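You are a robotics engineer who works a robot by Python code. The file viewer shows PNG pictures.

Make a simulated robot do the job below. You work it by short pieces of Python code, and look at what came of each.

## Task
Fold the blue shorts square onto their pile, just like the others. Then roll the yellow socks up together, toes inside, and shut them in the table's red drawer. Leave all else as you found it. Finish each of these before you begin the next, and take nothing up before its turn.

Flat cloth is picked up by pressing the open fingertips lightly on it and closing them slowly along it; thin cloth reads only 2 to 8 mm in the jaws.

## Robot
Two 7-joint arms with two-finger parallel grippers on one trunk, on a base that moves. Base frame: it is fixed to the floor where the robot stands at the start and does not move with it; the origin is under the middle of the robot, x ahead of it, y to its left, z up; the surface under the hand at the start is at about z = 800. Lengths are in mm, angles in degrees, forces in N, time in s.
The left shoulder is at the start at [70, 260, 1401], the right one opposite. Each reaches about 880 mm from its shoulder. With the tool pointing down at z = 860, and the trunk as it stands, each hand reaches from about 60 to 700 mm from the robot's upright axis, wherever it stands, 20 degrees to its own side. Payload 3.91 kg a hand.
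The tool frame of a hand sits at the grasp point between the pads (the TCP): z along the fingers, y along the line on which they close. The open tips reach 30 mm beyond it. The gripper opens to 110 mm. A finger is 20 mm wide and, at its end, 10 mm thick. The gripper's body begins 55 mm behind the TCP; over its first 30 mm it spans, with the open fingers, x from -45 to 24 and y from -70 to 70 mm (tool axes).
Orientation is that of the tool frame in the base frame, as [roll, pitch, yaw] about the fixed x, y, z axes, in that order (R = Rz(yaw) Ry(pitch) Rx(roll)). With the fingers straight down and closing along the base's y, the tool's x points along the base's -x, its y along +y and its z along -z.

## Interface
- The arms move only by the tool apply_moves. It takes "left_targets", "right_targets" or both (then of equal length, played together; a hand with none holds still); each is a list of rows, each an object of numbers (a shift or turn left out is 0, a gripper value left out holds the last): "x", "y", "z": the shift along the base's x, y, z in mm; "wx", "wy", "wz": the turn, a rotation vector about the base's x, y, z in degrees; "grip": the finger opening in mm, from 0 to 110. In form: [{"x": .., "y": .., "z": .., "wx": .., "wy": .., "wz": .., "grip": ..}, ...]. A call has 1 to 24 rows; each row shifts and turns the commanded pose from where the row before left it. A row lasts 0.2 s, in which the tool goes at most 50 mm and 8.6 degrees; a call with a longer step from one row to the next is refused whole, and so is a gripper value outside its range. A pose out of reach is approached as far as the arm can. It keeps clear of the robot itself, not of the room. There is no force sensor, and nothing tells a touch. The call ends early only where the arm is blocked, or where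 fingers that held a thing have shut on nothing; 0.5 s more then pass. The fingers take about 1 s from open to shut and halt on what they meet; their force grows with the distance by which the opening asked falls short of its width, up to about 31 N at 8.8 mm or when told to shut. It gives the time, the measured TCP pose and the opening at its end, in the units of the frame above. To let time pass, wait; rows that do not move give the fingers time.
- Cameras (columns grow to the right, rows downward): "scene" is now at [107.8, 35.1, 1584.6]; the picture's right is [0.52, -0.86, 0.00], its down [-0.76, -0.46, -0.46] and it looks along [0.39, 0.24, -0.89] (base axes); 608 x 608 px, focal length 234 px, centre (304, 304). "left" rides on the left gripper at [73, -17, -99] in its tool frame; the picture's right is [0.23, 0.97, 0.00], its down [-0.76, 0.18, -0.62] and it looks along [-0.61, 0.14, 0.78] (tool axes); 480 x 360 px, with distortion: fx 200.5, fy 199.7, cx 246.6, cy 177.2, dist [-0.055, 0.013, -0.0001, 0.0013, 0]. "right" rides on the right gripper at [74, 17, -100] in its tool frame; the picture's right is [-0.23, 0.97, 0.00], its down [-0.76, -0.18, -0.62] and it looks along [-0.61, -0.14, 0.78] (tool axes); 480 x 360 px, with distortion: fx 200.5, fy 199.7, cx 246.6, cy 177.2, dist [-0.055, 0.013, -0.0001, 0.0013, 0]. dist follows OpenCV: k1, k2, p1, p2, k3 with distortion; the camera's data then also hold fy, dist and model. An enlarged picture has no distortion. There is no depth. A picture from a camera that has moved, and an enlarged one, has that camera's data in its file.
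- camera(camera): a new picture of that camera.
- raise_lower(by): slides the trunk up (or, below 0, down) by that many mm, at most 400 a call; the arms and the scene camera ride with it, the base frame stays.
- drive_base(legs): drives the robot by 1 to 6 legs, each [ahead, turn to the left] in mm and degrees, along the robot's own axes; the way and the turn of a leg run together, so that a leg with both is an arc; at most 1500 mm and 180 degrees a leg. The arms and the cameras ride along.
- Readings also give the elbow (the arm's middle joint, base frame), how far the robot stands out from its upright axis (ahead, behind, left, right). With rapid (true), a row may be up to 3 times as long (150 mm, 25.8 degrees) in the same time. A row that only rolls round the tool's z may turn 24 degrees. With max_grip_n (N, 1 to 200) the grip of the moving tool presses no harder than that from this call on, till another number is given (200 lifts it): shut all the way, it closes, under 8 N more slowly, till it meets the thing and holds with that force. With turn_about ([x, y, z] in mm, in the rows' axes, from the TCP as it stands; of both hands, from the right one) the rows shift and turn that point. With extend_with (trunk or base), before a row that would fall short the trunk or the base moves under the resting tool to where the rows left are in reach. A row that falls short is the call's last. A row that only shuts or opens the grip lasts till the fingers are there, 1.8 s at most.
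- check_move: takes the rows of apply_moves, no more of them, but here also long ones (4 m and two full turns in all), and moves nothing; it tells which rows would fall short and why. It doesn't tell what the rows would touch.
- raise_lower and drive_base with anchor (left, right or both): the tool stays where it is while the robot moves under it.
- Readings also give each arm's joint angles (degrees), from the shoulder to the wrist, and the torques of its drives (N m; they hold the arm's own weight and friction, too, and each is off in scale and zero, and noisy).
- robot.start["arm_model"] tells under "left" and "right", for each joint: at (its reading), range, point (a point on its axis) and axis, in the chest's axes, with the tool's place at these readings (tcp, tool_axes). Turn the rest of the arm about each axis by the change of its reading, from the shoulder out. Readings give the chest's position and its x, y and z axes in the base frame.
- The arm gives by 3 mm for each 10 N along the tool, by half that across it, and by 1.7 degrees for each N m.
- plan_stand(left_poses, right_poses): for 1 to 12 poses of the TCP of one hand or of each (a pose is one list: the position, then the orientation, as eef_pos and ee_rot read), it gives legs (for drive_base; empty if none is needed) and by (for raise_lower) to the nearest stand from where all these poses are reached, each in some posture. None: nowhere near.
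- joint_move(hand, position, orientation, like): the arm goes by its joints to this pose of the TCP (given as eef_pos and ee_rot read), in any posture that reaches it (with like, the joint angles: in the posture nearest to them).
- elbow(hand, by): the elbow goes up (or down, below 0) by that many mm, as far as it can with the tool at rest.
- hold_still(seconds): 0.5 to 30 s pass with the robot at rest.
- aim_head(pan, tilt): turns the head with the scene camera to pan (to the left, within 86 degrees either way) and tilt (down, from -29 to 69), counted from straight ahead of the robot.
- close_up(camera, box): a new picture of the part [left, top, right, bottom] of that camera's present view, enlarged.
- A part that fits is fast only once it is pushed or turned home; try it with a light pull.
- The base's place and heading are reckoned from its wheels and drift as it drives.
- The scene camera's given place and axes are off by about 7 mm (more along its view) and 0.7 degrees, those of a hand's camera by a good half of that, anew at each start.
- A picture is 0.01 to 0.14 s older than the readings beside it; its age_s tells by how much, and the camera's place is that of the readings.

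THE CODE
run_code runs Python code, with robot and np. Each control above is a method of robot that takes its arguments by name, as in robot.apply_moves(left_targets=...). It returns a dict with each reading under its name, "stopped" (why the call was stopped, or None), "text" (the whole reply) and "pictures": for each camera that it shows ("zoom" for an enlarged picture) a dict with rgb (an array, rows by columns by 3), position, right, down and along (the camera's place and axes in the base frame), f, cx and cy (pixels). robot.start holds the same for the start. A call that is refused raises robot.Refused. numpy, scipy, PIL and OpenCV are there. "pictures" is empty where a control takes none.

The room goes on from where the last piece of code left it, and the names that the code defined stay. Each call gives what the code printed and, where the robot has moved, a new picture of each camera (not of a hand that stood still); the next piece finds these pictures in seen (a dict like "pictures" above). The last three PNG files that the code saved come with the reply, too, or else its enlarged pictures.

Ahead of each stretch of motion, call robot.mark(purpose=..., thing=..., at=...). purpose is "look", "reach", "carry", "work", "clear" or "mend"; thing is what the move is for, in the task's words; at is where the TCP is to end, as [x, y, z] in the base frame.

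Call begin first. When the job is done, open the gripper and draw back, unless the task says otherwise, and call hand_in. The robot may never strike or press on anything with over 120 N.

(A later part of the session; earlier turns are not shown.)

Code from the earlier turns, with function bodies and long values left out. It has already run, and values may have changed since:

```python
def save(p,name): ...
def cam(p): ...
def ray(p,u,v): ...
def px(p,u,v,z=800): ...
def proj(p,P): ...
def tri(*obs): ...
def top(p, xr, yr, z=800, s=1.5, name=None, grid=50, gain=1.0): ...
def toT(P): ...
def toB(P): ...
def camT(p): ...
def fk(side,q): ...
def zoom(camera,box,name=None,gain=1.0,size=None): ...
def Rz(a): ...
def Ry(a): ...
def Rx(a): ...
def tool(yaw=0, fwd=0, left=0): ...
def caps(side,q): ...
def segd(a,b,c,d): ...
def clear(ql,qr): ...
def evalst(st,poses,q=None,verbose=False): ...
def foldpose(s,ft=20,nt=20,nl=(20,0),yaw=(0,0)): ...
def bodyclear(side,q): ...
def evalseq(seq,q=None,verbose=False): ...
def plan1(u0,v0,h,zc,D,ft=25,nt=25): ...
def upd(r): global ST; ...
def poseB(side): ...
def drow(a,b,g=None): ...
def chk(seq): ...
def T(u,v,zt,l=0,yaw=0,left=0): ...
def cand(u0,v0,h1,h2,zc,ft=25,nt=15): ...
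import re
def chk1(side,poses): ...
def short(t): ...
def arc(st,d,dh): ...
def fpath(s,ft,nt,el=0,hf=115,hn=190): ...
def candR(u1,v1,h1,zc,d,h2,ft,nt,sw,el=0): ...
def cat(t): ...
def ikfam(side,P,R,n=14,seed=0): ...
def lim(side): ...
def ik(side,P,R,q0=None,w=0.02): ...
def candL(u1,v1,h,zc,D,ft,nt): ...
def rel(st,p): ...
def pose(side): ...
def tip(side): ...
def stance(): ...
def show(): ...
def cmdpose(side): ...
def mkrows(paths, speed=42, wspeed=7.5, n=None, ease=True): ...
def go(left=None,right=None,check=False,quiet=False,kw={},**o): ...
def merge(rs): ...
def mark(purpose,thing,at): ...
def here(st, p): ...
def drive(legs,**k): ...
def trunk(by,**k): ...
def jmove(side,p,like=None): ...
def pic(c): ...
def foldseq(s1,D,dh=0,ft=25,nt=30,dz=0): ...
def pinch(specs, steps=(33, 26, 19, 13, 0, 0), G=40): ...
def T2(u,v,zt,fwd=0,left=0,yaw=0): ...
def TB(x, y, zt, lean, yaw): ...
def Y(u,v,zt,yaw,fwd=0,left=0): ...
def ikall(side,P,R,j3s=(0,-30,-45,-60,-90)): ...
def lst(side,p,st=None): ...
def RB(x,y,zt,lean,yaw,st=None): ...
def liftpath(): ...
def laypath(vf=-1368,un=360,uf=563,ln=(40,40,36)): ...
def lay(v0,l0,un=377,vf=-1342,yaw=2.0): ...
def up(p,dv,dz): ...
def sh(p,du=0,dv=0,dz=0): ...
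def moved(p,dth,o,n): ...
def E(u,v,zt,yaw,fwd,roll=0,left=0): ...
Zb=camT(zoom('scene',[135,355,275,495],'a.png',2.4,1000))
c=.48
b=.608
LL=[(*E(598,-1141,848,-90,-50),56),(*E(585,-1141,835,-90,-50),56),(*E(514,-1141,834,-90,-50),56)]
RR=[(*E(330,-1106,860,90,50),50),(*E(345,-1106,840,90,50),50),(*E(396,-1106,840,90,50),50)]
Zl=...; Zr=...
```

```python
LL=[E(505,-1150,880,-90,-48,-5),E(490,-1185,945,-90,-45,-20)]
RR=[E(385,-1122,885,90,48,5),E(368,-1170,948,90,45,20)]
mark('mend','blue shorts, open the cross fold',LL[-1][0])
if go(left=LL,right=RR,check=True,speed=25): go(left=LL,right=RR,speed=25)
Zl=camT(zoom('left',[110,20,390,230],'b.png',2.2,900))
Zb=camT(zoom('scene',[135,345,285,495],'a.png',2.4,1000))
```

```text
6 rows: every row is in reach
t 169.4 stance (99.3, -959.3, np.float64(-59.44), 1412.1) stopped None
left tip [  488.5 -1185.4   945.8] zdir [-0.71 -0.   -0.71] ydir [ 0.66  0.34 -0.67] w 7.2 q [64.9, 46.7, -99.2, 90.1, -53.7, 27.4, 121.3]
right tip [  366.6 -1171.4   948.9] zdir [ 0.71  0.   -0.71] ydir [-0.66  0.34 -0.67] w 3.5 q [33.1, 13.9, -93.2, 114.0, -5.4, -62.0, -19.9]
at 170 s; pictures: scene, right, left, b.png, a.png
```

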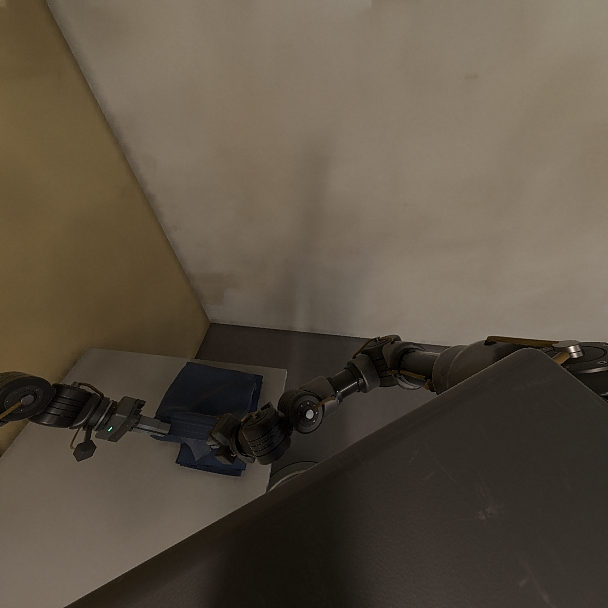

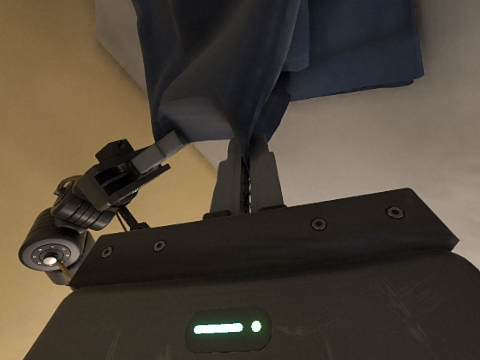

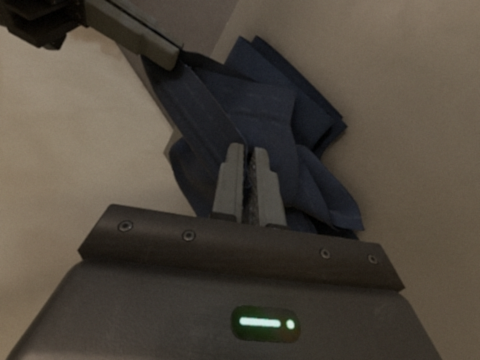

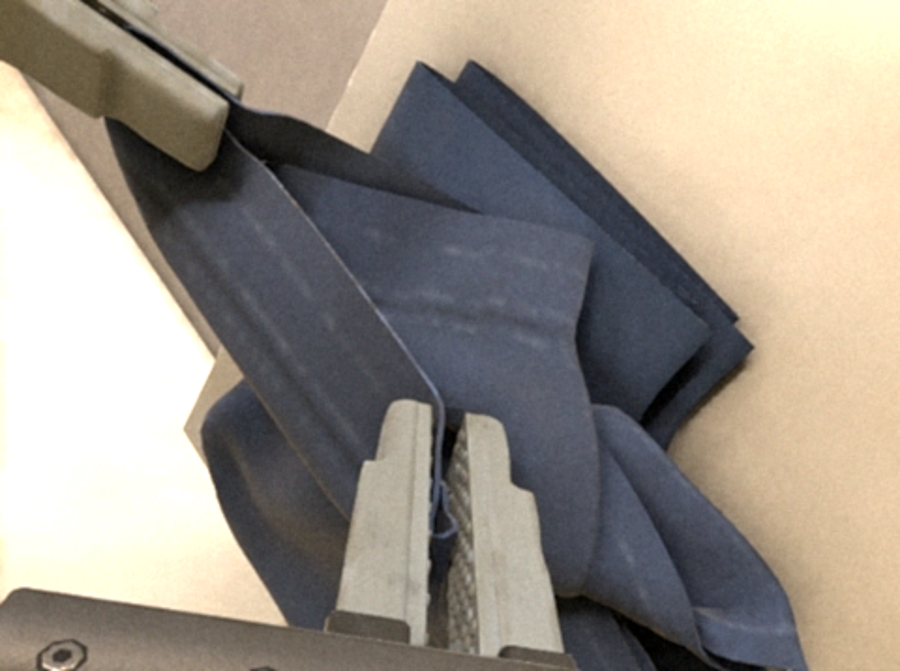

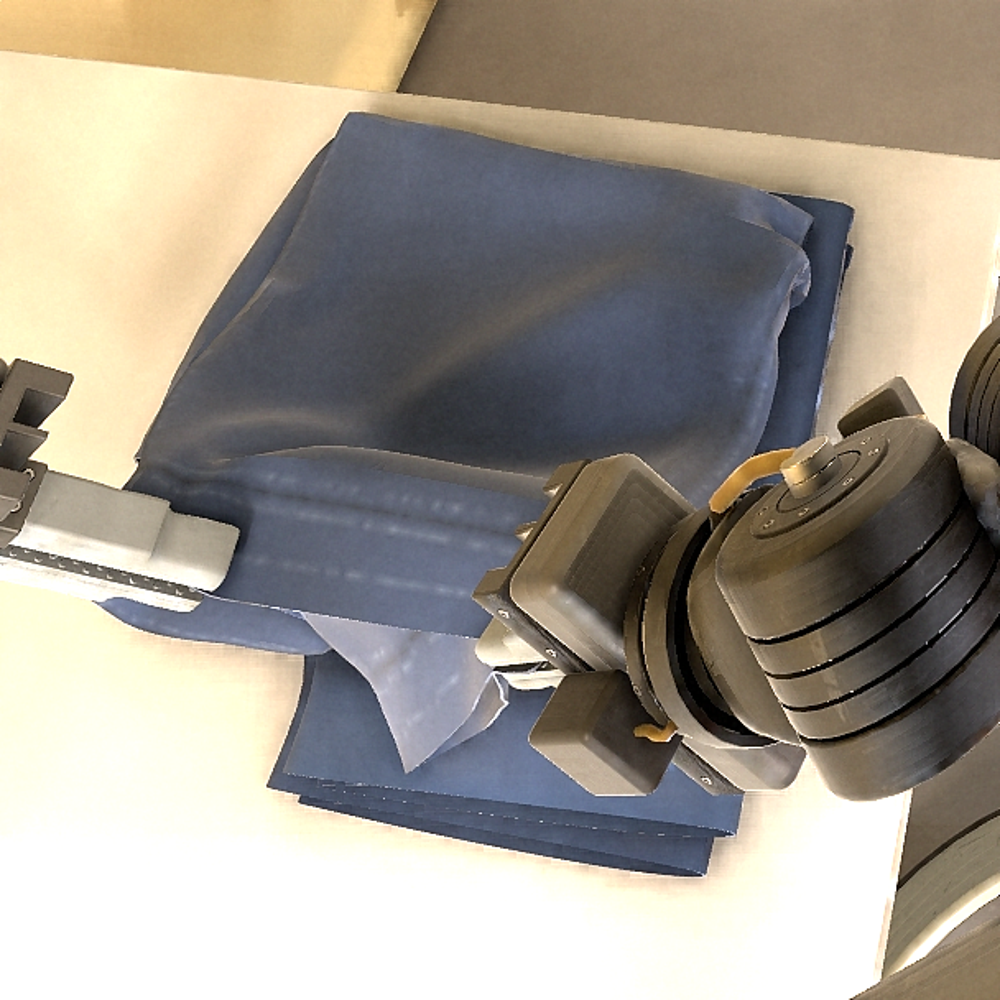

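```python
LL=[E(482,-1290,1040,-90,-35,-40),E(475,-1400,1075,-90,-28,-55),E(472,-1490,1050,-90,-22,-62)]
RR=[E(358,-1285,1045,90,38,40),E(350,-1400,1080,90,33,58),E(347,-1490,1055,90,30,68)]
mark('mend','blue shorts, open the cross fold',LL[-1][0])
if go(left=LL,right=RR,check=True,speed=30): go(left=LL,right=RR,speed=30)
Zb=camT(zoom('scene',[135,300,315,480],'a.png',2.4,1200))
```

```text
14 rows: every row is in reach
t 172.8 stance (99.3, -959.3, np.float64(-59.44), 1413.2) stopped None
left tip [  471.7 -1490.1  1051. ] zdir [-0.38  0.   -0.93] ydir [ 0.44  0.88 -0.18] w 7.0 q [86.4, -9.7, -133.9, 21.8, -59.0, 59.4, 168.6]
right tip [  346.5 -1489.8  1056. ] zdir [ 0.5   0.   -0.87] ydir [-0.33  0.93 -0.19] w 3.5 q [68.0, 24.9, -73.3, 92.8, -65.9, -20.0, 63.4]
at 173 s; pictures: scene, right, left, a.png
```

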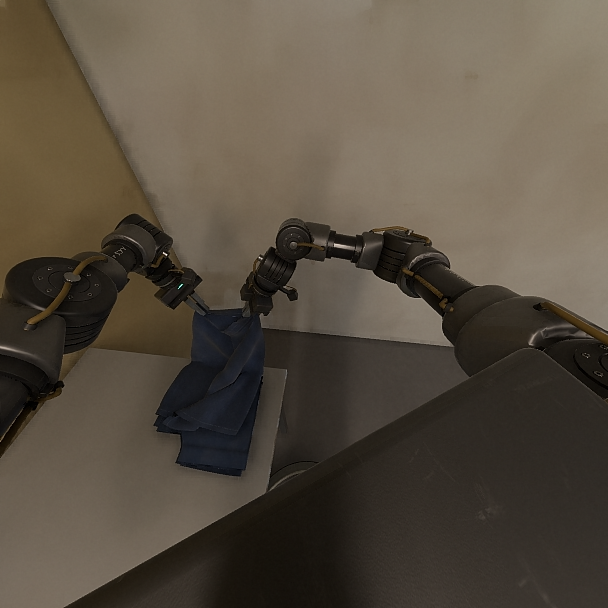

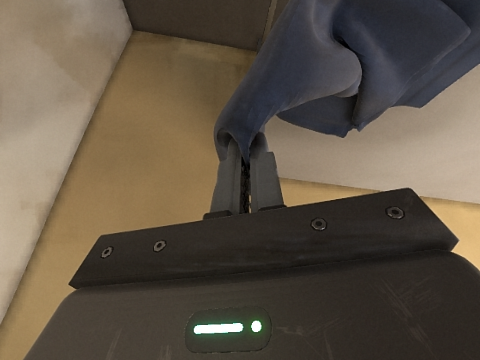

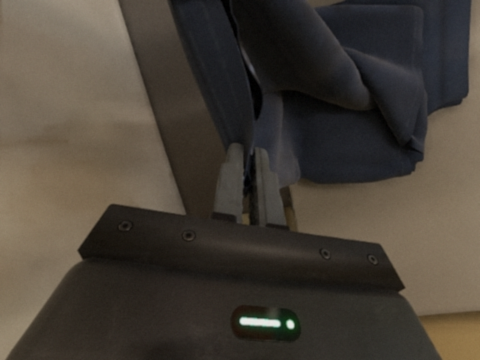

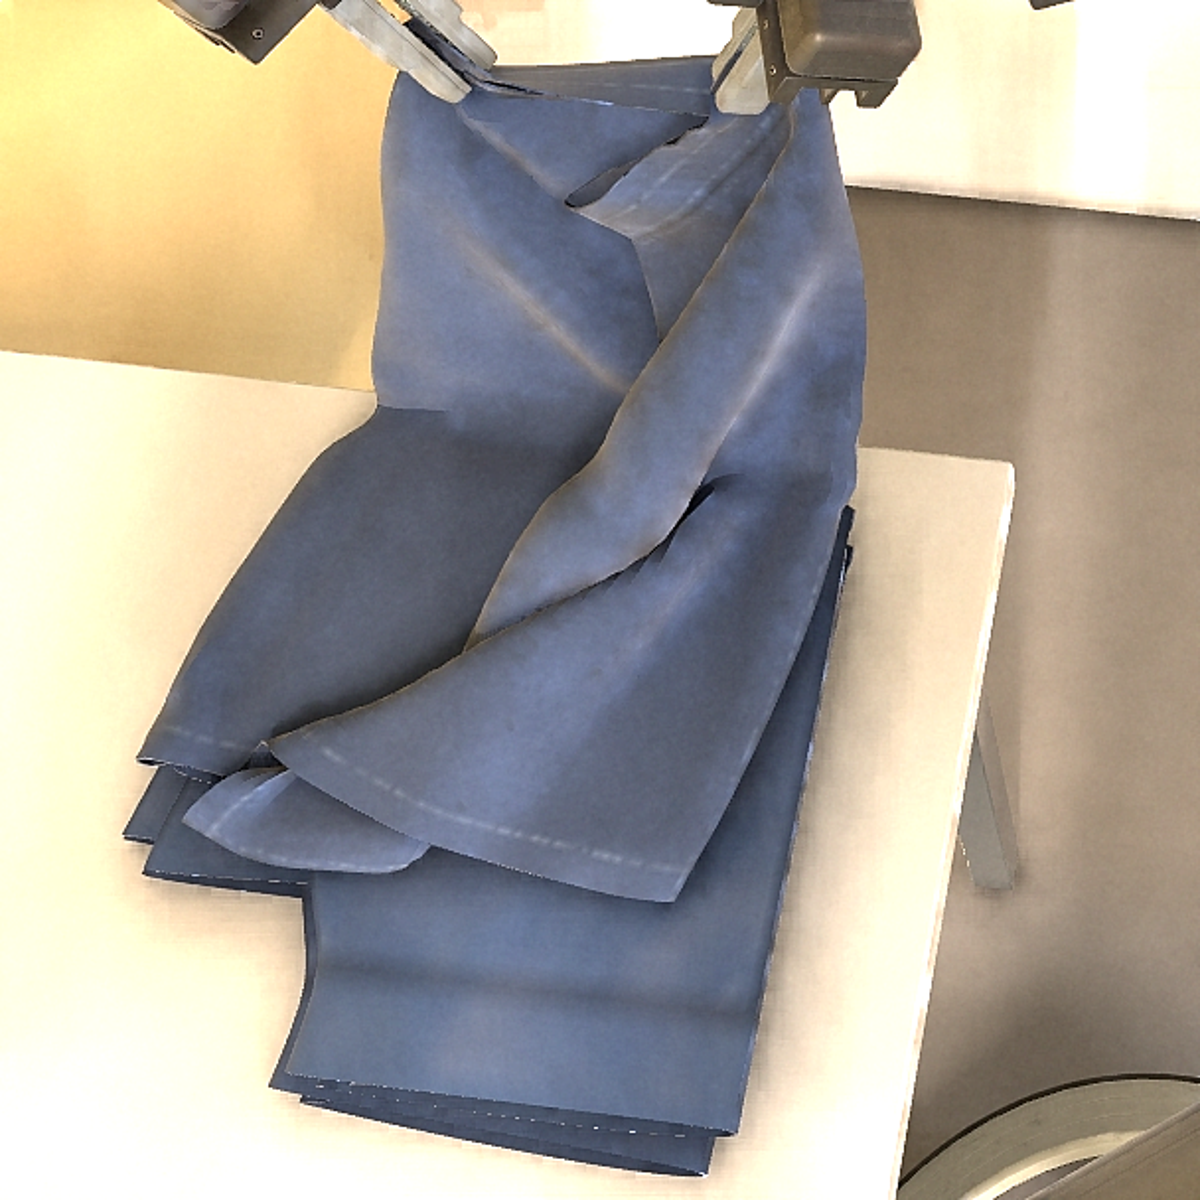

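```python
st=stance()
for dz in (0,-100):
  for lf,vv in ((-30,-1580),(-45,-1610)):
    s2=(st[0],st[1],st[2],st[3]+dz)
    seq=[(s2,E(472,-1490,1050+dz,-90,-22,-62),E(347,-1490,1055+dz,90,30,68)),(s2,E(470,vv+30,950,-90,-15,-50,lf*.7),E(347,vv+30,950,90,28,60,lf*.5)),(s2,E(468,vv,850,-90,-12,-40,lf),E(347,vv,850,90,28,50,lf*.7))]
    print(dz,lf,re.sub(r'; with extend.*?reach\)','',chk(seq)['text']))
top(Zb,(250,700),(-1500,-1050),z=836,s=2.0,name='c.png',grid=50,gain=2.0);
```

```text
0 -30 left hand would fall short: row 3 (row 3: joint 7 at its end (1 is at the shoulder); short by 45.0 mm and 6.0 degrees; the last pose is in reach with the trunk moved by -50.0 mm
0 -45 left hand would fall short: row 3 (row 3: joint 7 at its end (1 is at the shoulder); short by 49.0 mm and 8.0 degrees; the last pose is in reach with the trunk moved by -200.0 mm
-100 -30 every row is in reach
-100 -45 every row is in reach
at 173 s; pictures: scene, c.png
```

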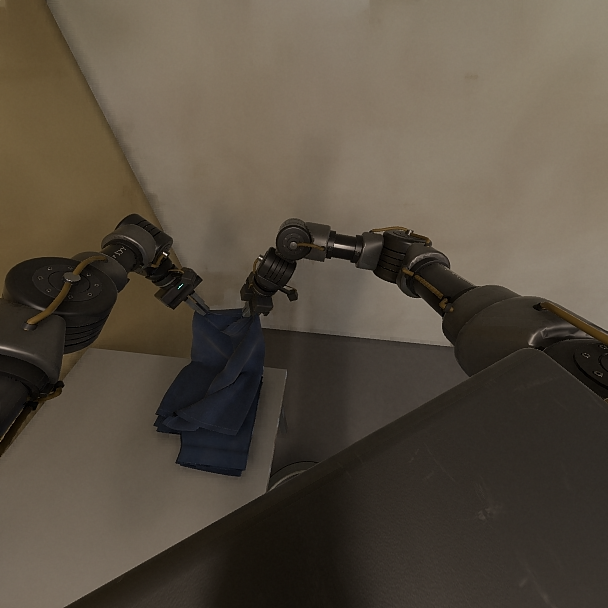

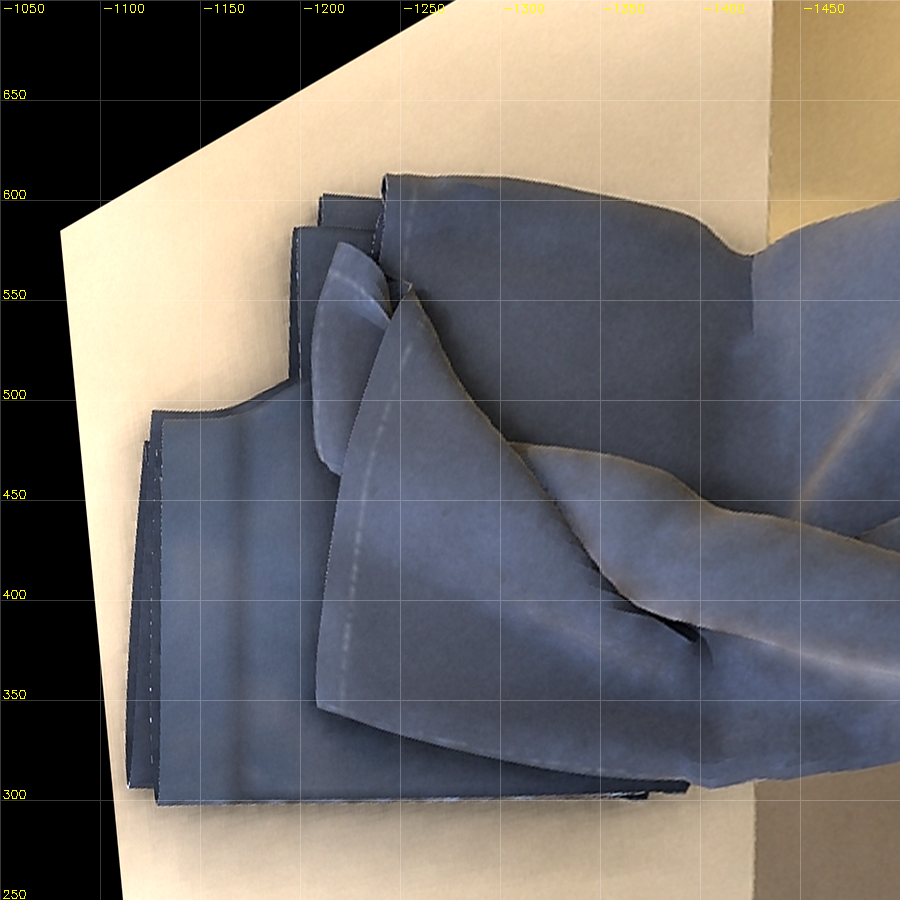

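```python
mark('mend','blue shorts, lay the waist open',[468,-1600,870])
go(left=[E(472,-1530,1025,-90,-19,-56,-16)],right=[E(347,-1530,1028,90,29,64,-10)],speed=30,quiet=True)
trunk(-100); show()
LL=[E(468,-1610,850,-90,-12,-40,-45)]; RR=[E(347,-1615,850,90,28,50,-30)]
if go(left=LL,right=RR,check=True,speed=30):
    go(left=LL,right=RR,speed=30,quiet=True)
    go(left=[(*LL[0],30)],n=2,quiet=True)
    L2=[(*E(490,-1570,900,-90,-12,-35,-40),40),(*E(560,-1400,935,-90,-5,-15,-15),42),(*E(590,-1266,880,-90,0),42)]
    mark('mend','blue shorts, lower hem corner',L2[-1][0])
    if go(left=L2,check=True): go(left=L2)
Zb=camT(zoom('scene',[135,320,295,480],'a.png',2.4,1100))
Zl=camT(zoom('left',[110,20,390,230],'b.png',2.2,900))
```

```text
t 176.5 stance (99.3, -959.3, np.float64(-59.44), 1312.3) stopped None
left tip [  470.8 -1530.1   925.7] zdir [-0.32 -0.26 -0.91] ydir [ 0.53  0.75 -0.4 ] w 7.0 q [78.9, -0.5, -89.1, 28.9, -65.8, 13.3, 142.8]
right tip [  345.7 -1529.6   929.7] zdir [ 0.49 -0.15 -0.86] ydir [-0.38  0.85 -0.37] w 3.5 q [67.9, 24.9, -78.4, 89.4, -59.0, -27.3, 50.9]
6 rows: every row is in reach
11 rows: every row is in reach
t 182.1 stance (99.3, -959.3, np.float64(-59.44), 1311.6) stopped None
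left tip [  590.4 -1265.9   879.3] zdir [-0.  0. -1.] ydir [ 1.  0. -0.] w 42.8 q [81.5, 34.8, -104.5, 93.9, -71.1, -8.0, 118.4]
right tip [  347.1 -1615.4   848.8] zdir [ 0.47 -0.44 -0.77] ydir [-0.57  0.52 -0.64] w 3.5 q [64.5, 22.4, -93.2, 75.3, -29.4, -36.4, 12.9]
at 182 s; pictures: scene, right, left, a.png, b.png
```

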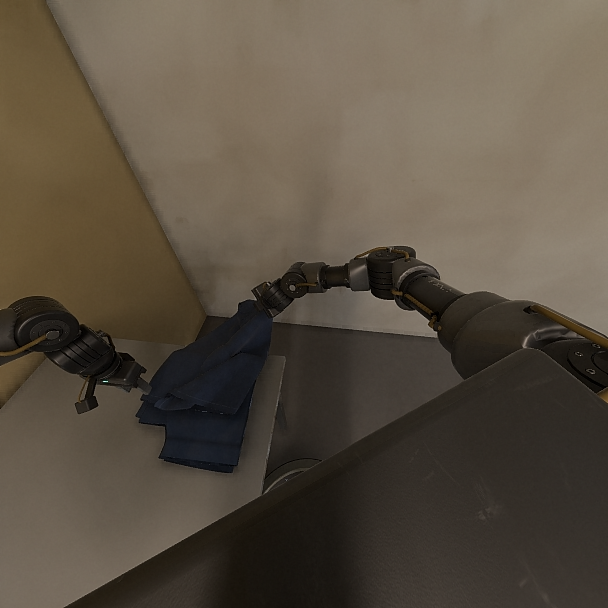

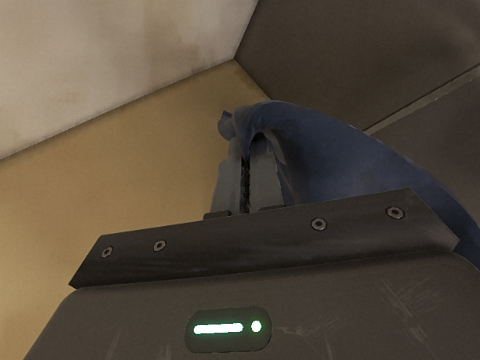

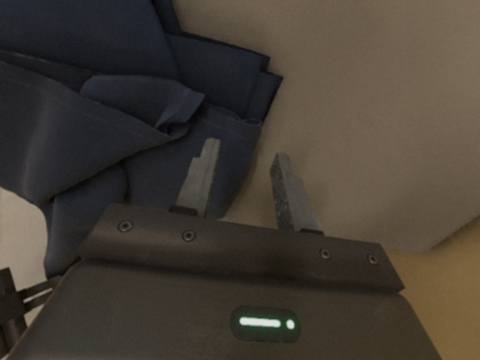

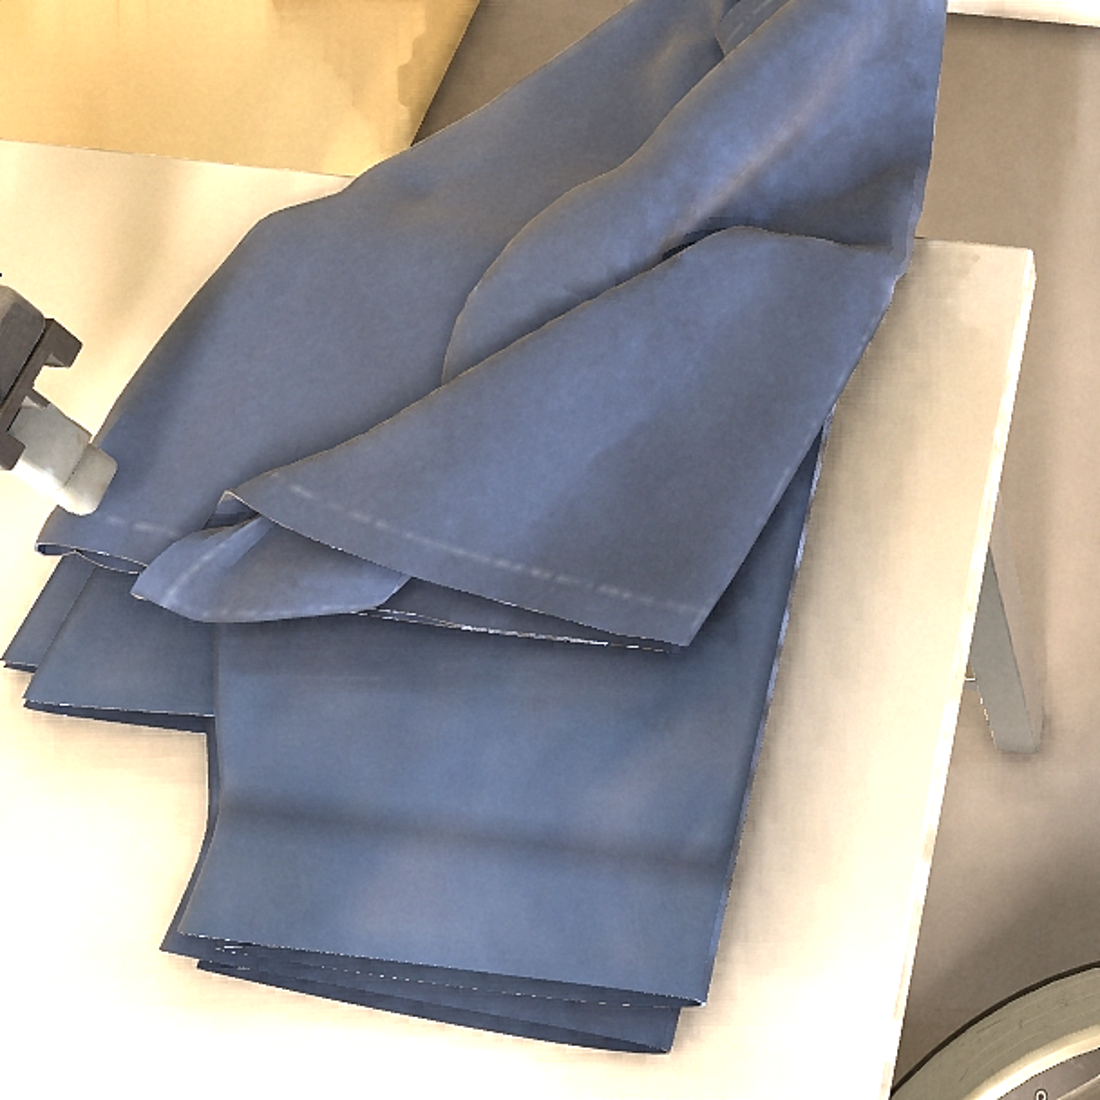

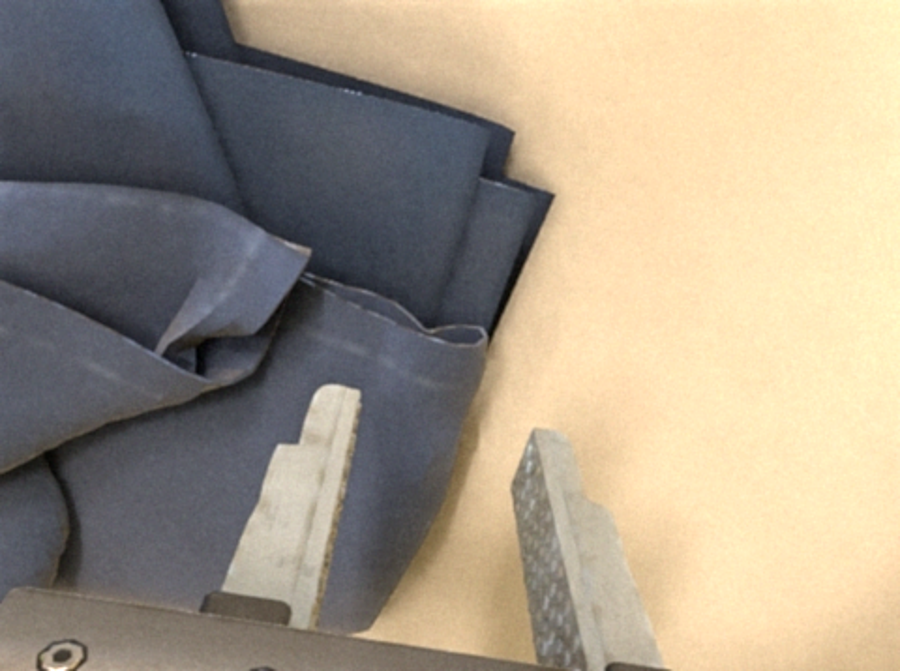

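```python
c=480/900;b=608/1100
print('outer hem corner',tri((Zl,486*c,335*c),(Zb,36*b,548*b)),px(Zl,486*c,335*c,826))
print('inner hem corner',tri((Zl,312*c,249*c),(Zb,132*b,594*b)))
print('pile leg corner',tri((Zl,490*c,128*c),(Zb,24*b,702*b)),px(Zl,490*c,128*c,819),px(Zb,24*b,702*b,819))
print('inseam',px(Zb,688*b,645*b,836),px(Zb,682*b,651*b,830))
```

```text
outer hem corner (array([  598.6, -1251.1,   855.1]), [2.2, 2.2]) [  604.1 -1264.8   826. ]
inner hem corner (array([  552.5, -1239.4,   853.9]), [3.1, 3.1])
pile leg corner (array([  590.7, -1205.8,   826. ]), [5.7, 5.7]) [  590.7 -1212.2   819. ] [  595.8 -1201.3   819. ]
inseam [  335.4 -1242.4   836. ] [  338.9 -1241.4   830. ]
at 182 s; pictures: none, as the robot has not moved
```

```python
mark('mend','blue shorts, lower hem corner',[588,-1283,852])
go(left=[(*E(589,-1281,850,-90,0),42),(*E(589,-1283,821,-90,0),42)],speed=22)
pinch(dict(left=[-8,0,0]),steps=(32,22,13,0,0),G=42)
Zl=camT(zoom('left',[130,50,350,215],'b.png',2.2,800))
```

```text
t 183.4 stance (99.3, -959.3, np.float64(-59.44), 1312.0) stopped None
left tip [  591.  -1283.8   834. ] zdir [-0.01 -0.01 -1.  ] ydir [ 1.    0.   -0.01] w 42.2 q [76.5, 31.0, -105.1, 83.6, -66.3, -8.4, 112.1]
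right tip [  346.  -1613.9   849.8] zdir [ 0.47 -0.44 -0.76] ydir [-0.56  0.51 -0.65] w 3.5 q [64.4, 22.4, -93.3, 75.1, -29.2, -36.3, 12.8]
t 185.2 stance (99.3, -959.3, np.float64(-59.44), 1312.3) stopped None
left tip [  581.3 -1286.5   834.4] zdir [-0.   -0.01 -1.  ] ydir [ 1.  0. -0.] w 3.5 q [76.8, 30.0, -106.0, 84.7, -66.1, -9.2, 114.4]
right tip [  345.3 -1614.3   850.3] zdir [ 0.47 -0.44 -0.76] ydir [-0.56  0.52 -0.65] w 3.5 q [64.4, 22.4, -93.2, 75.1, -29.3, -36.3, 12.8]
at 185 s; pictures: scene, left, b.png
```

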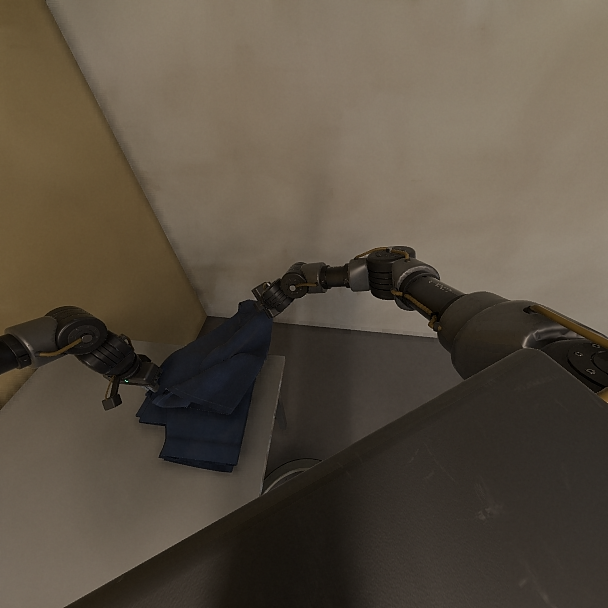

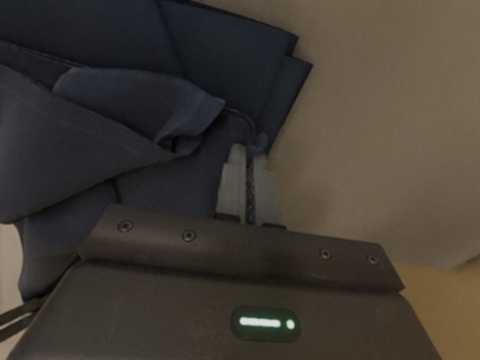

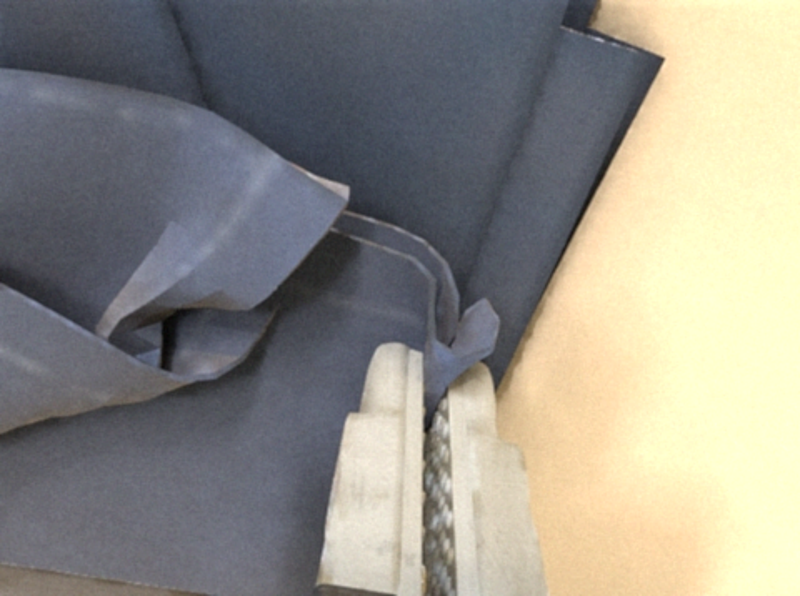

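```python
LH=E(581,-1285,838,-90,0)
mark('mend','blue shorts, inseam corners',E(362,-1272,843,0,45)[0])
go(left=[LH],right=[(*E(347,-1612,835,90,28,50,-30),30)],n=2,quiet=True)
RR=[(*E(330,-1570,900,40,32,0,-22),50),(*E(335,-1400,935,15,40,0,-8),50),(*E(345,-1272,885,0,45),50)]
chkp=RR+[E(362,-1272,842,0,45),E(362,-1075,850,0,47)]
if go(right=chkp,check=True): go(right=RR)
Zb=camT(zoom('scene',[135,320,295,480],'a.png',2.4,1100))
Zr=camT(zoom('right',[110,20,390,230],'b.png',2.2,900))
```

```text
23 rows: every row is in reach
t 190.0 stance (99.3, -959.3, np.float64(-59.44), 1312.2) stopped None
left tip [  581.5 -1284.7   837.2] zdir [-0.  0. -1.] ydir [ 1.  0. -0.] w 3.5 q [77.1, 30.2, -105.7, 85.7, -67.1, -9.2, 115.1]
right tip [  345.2 -1272.2   883.9] zdir [ 0.7  -0.   -0.71] ydir [0.01 1.   0.  ] w 50.5 q [42.0, 23.1, -81.6, 118.0, -33.9, -52.9, 73.1]
at 191 s; pictures: scene, right, a.png, b.png
```

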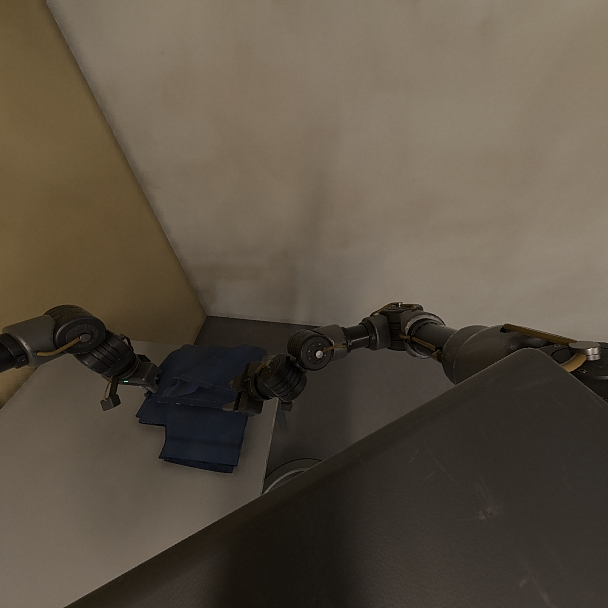

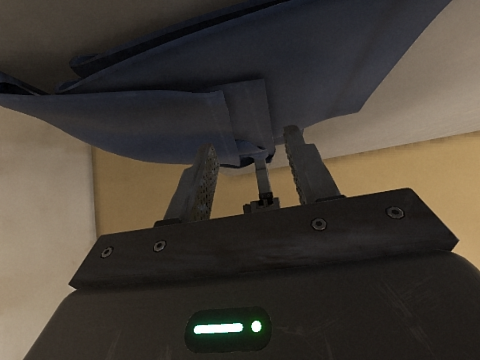

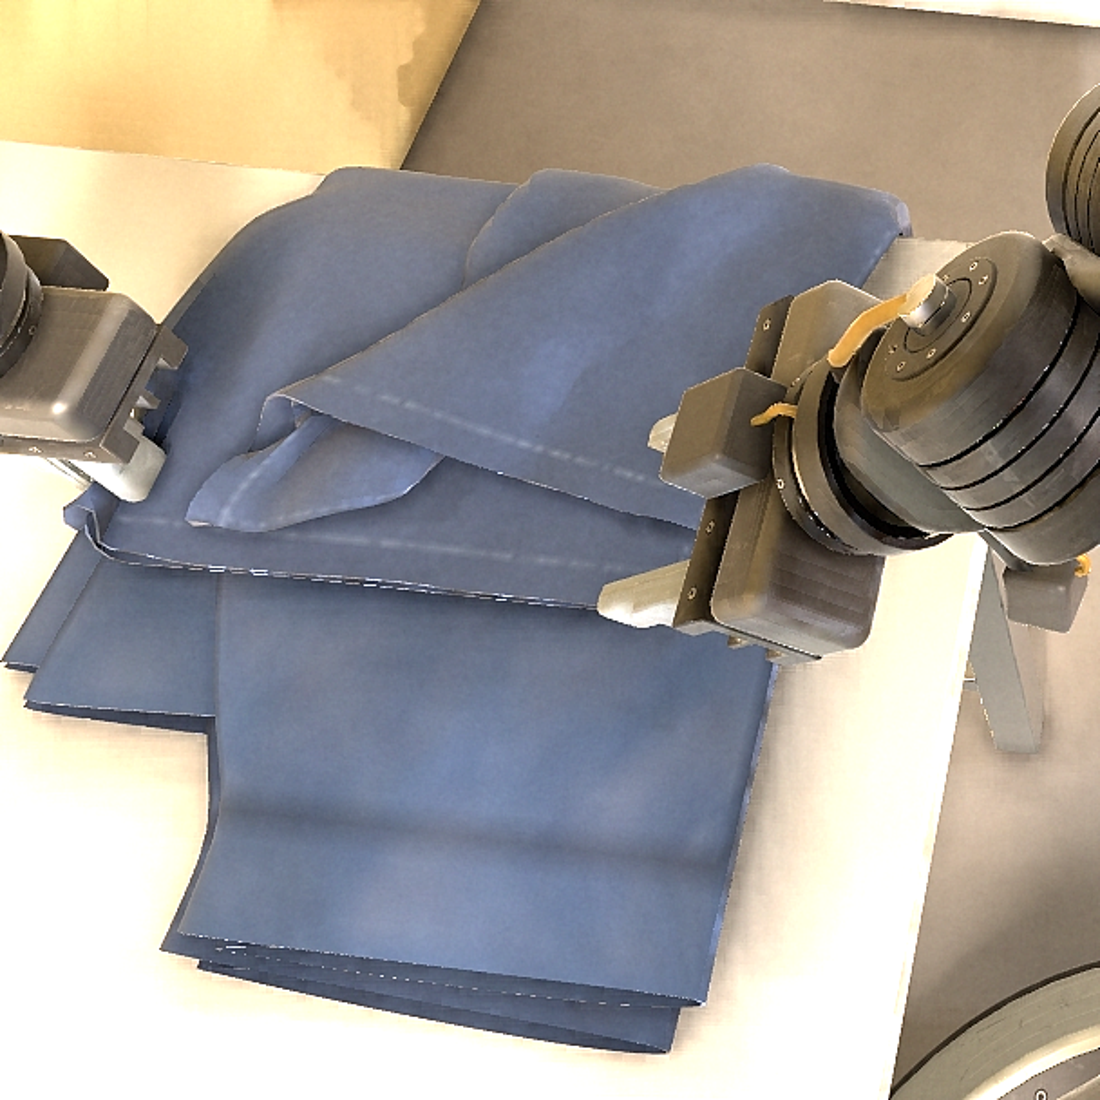

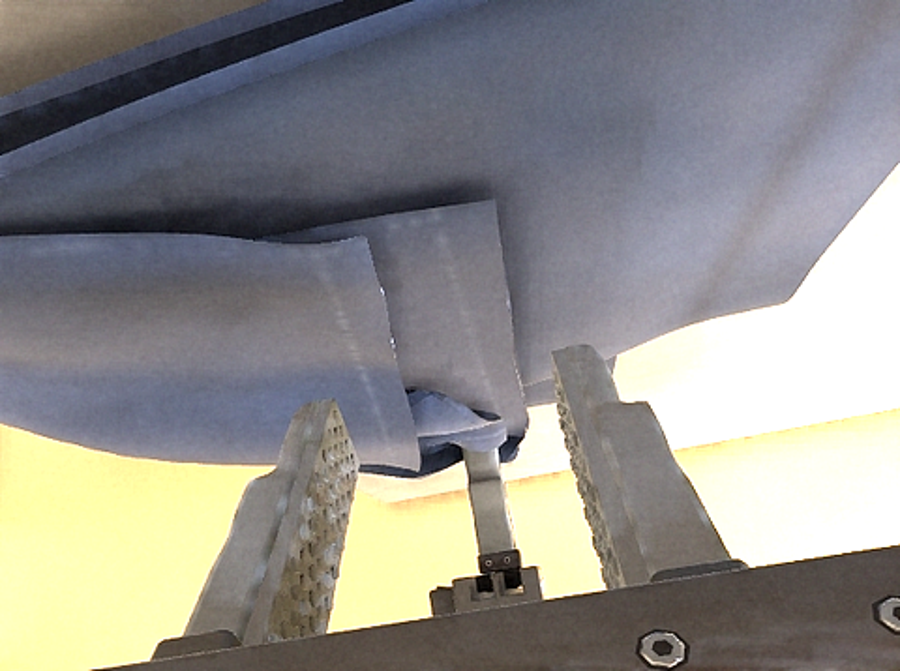

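```python
c=480/900
p1=px(Zr,495*c,201*c,834); p2=px(Zr,367*c,237*c,845); print(p1,p2)
uu=p1[0]+24; vv=p1[1]-32
go(right=[(*E(uu-6,vv,858,0,45),50),(*E(uu,vv,839,0,45),50)],speed=20)
pinch(dict(right=[0,0,0]),steps=(42,33,24,14,0,0),G=50)
Zr=camT(zoom('right',[130,50,350,215],'b.png',2.2,800))
```

```text
[  346.  -1250.2   834. ] [  330.1 -1280.6   845. ]
t 195.1 stance (99.3, -959.3, np.float64(-59.44), 1312.5) stopped None
left tip [  580.9 -1284.4   838.1] zdir [-0. -0. -1.] ydir [ 1.  0. -0.] w 3.5 q [77.1, 30.2, -105.7, 85.7, -67.0, -9.3, 115.1]
right tip [  369.9 -1282.2   842.4] zdir [ 0.71 -0.01 -0.71] ydir [ 0.  1. -0.] w 50.5 q [38.8, 20.8, -82.6, 107.5, -23.5, -47.3, 60.7]
t 201.6 stance (99.3, -959.3, np.float64(-59.44), 1312.3) stopped None
left tip [  581.3 -1284.7   837.6] zdir [-0.  0. -1.] ydir [ 1.  0. -0.] w 3.5 q [77.2, 30.2, -105.7, 85.7, -67.1, -9.2, 115.1]
right tip [  370.9 -1284.6   842.5] zdir [ 0.71 -0.01 -0.71] ydir [ 0.01  1.   -0.  ] w 6.0 q [38.8, 20.9, -82.5, 107.5, -23.1, -47.2, 60.4]
at 202 s; pictures: scene, right, b.png
```

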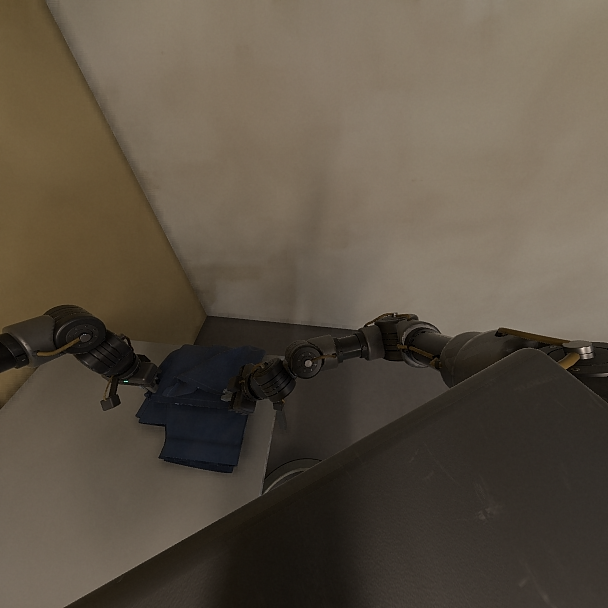

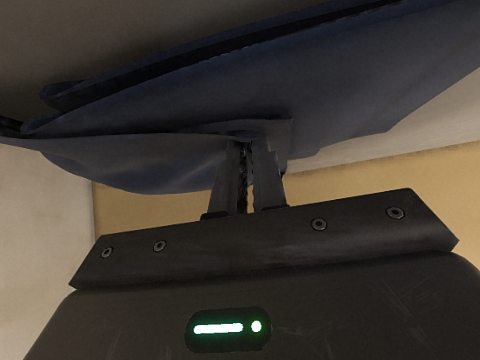

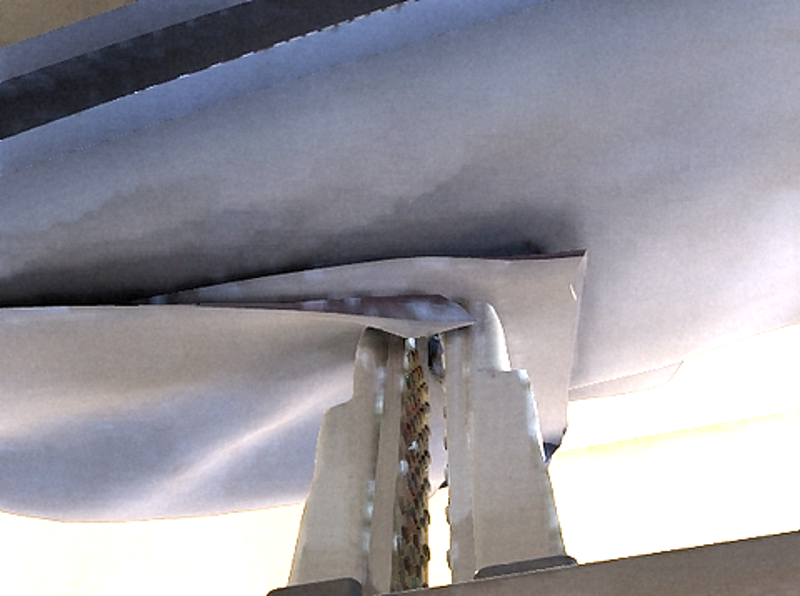

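```python
LL=[E(583,-1262,846,-90,0),E(590,-1160,848,-90,0),E(596,-1055,838,-90,0)]
RR=[E(371,-1262,850,0,45),E(374,-1160,852,0,46),E(378,-1055,845,0,48)]
mark('mend','blue shorts, slide back',LL[-1][0])
if go(left=LL,right=RR,check=True,speed=24): go(left=LL,right=RR,speed=24)
Zb=camT(zoom('scene',[115,320,295,500],'a.png',2.4,1100))
top(Zb,(200,700),(-1560,-980),z=836,s=1.8,name='c.png',grid=50,gain=2.0);
```

```text
11 rows: every row is in reach
t 204.3 stance (99.3, -959.3, np.float64(-59.44), 1312.1) stopped None
left tip [  597.2 -1055.    837.5] zdir [-0.  0. -1.] ydir [ 1.  0. -0.] w 3.5 q [71.6, 61.7, -109.8, 121.9, -62.5, -25.6, 115.3]
right tip [  378.7 -1056.    843.8] zdir [ 0.74  0.   -0.67] ydir [-0.  1.  0.] w 1.8 q [32.8, -1.8, -119.5, 107.9, 41.4, -67.2, 28.0]
at 204 s; pictures: scene, right, left, a.png, c.png
```

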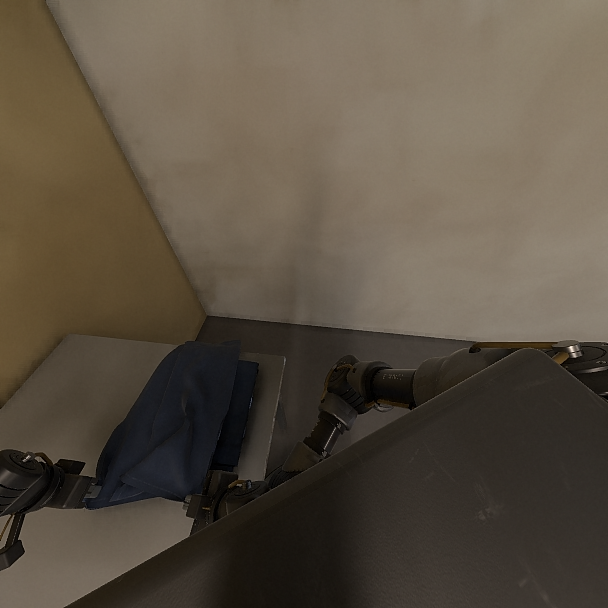

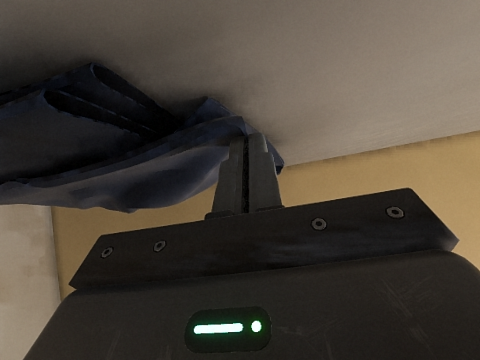

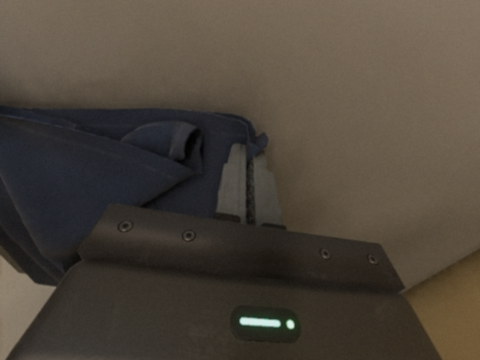

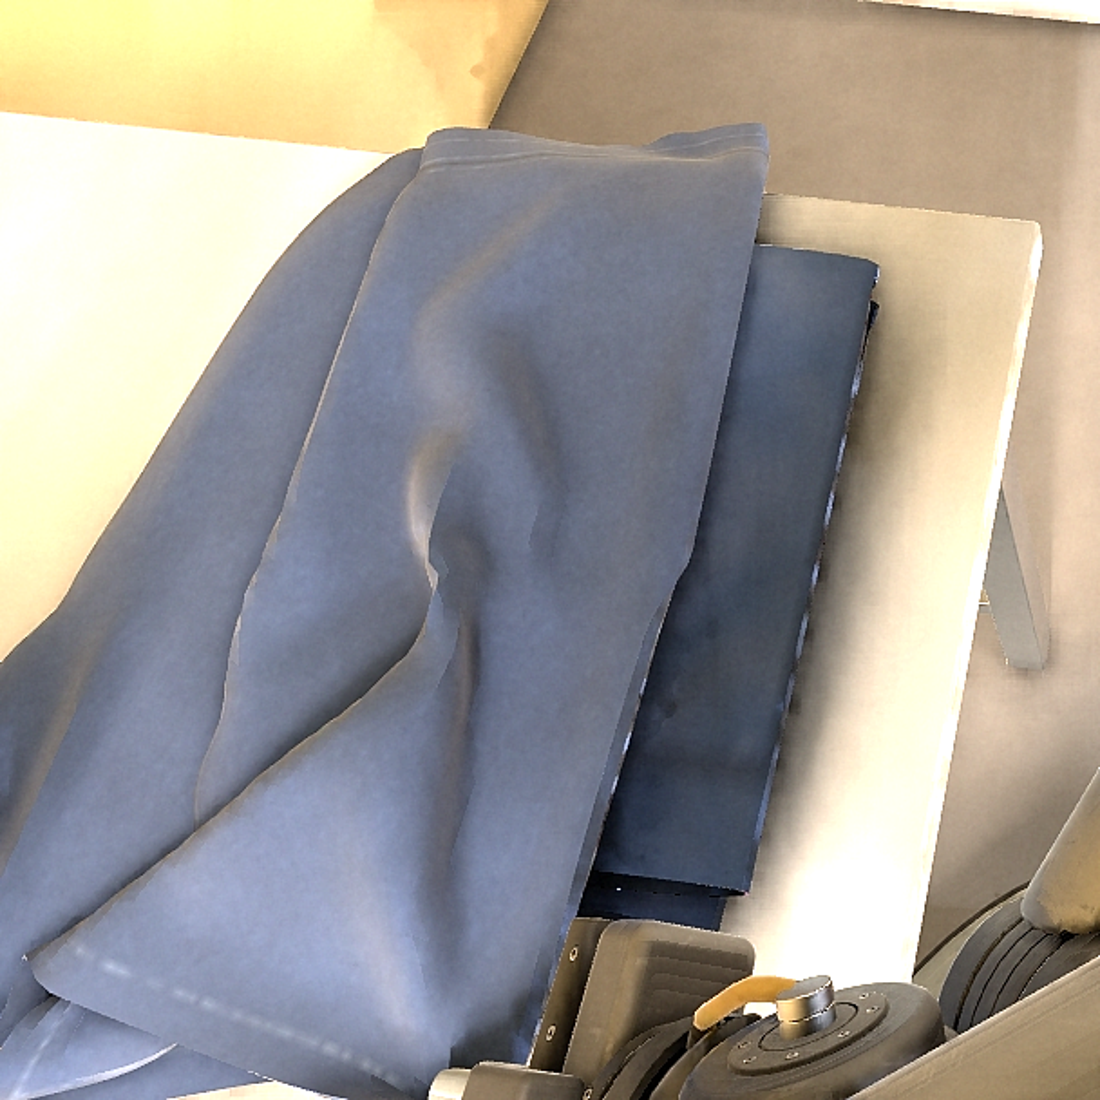

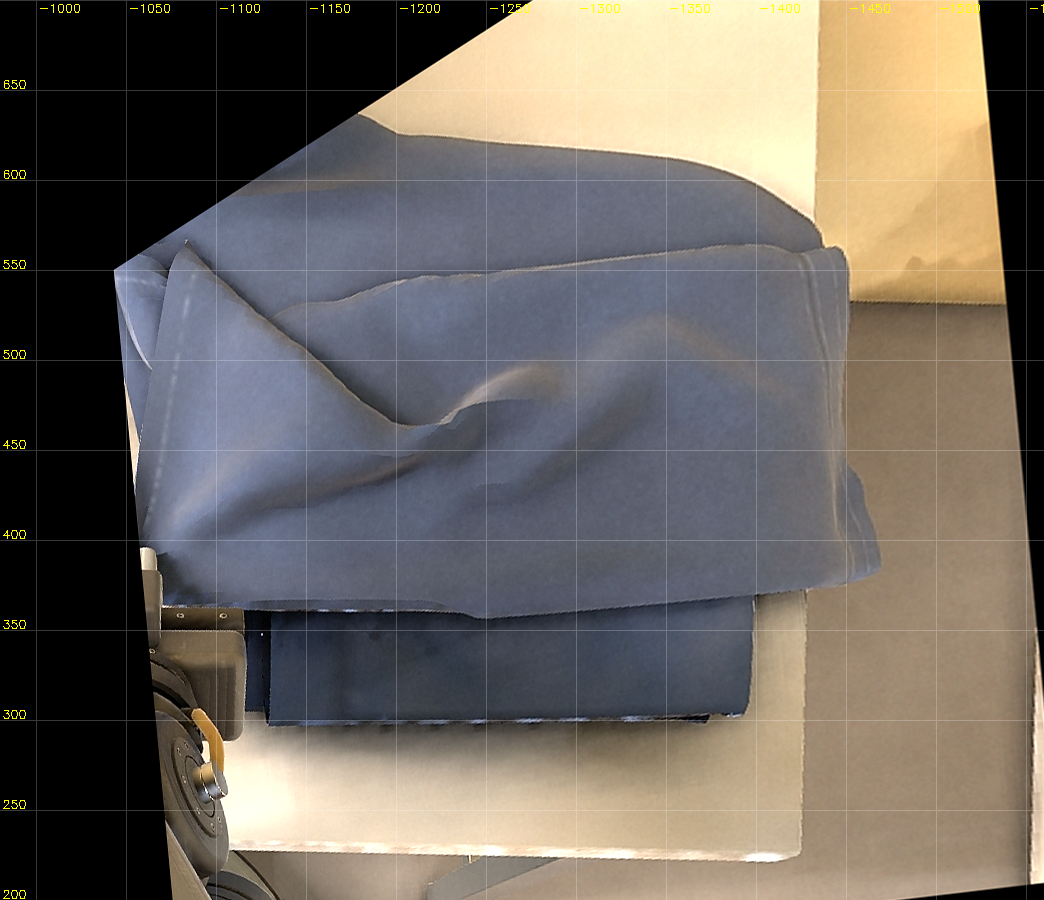

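```python
mark('mend','blue shorts, slide back',[531,-943,868])
drive([(-130,0)])
Zb=camT(zoom('scene',[105,310,295,520],'a.png',2.4,1100))
top(Zb,(200,700),(-1500,-880),z=830,s=1.8,name='c.png',grid=50,gain=2.0);
```

```text
t 206.7 stance (35.3, -841.5, np.float64(-59.74), 1312.0) stopped None
left tip [ 531.  -942.5  837. ] zdir [-0.  0. -1.] ydir [ 1.  0. -0.] w 3.5 q [71.6, 61.6, -109.8, 121.8, -62.6, -25.6, 115.4]
right tip [ 312.9 -942.5  843.9] zdir [ 0.74  0.   -0.67] ydir [0. 1. 0.] w 1.8 q [32.8, -1.8, -119.4, 107.9, 41.3, -67.2, 28.1]
at 207 s; pictures: scene, right, left, a.png, c.png
```

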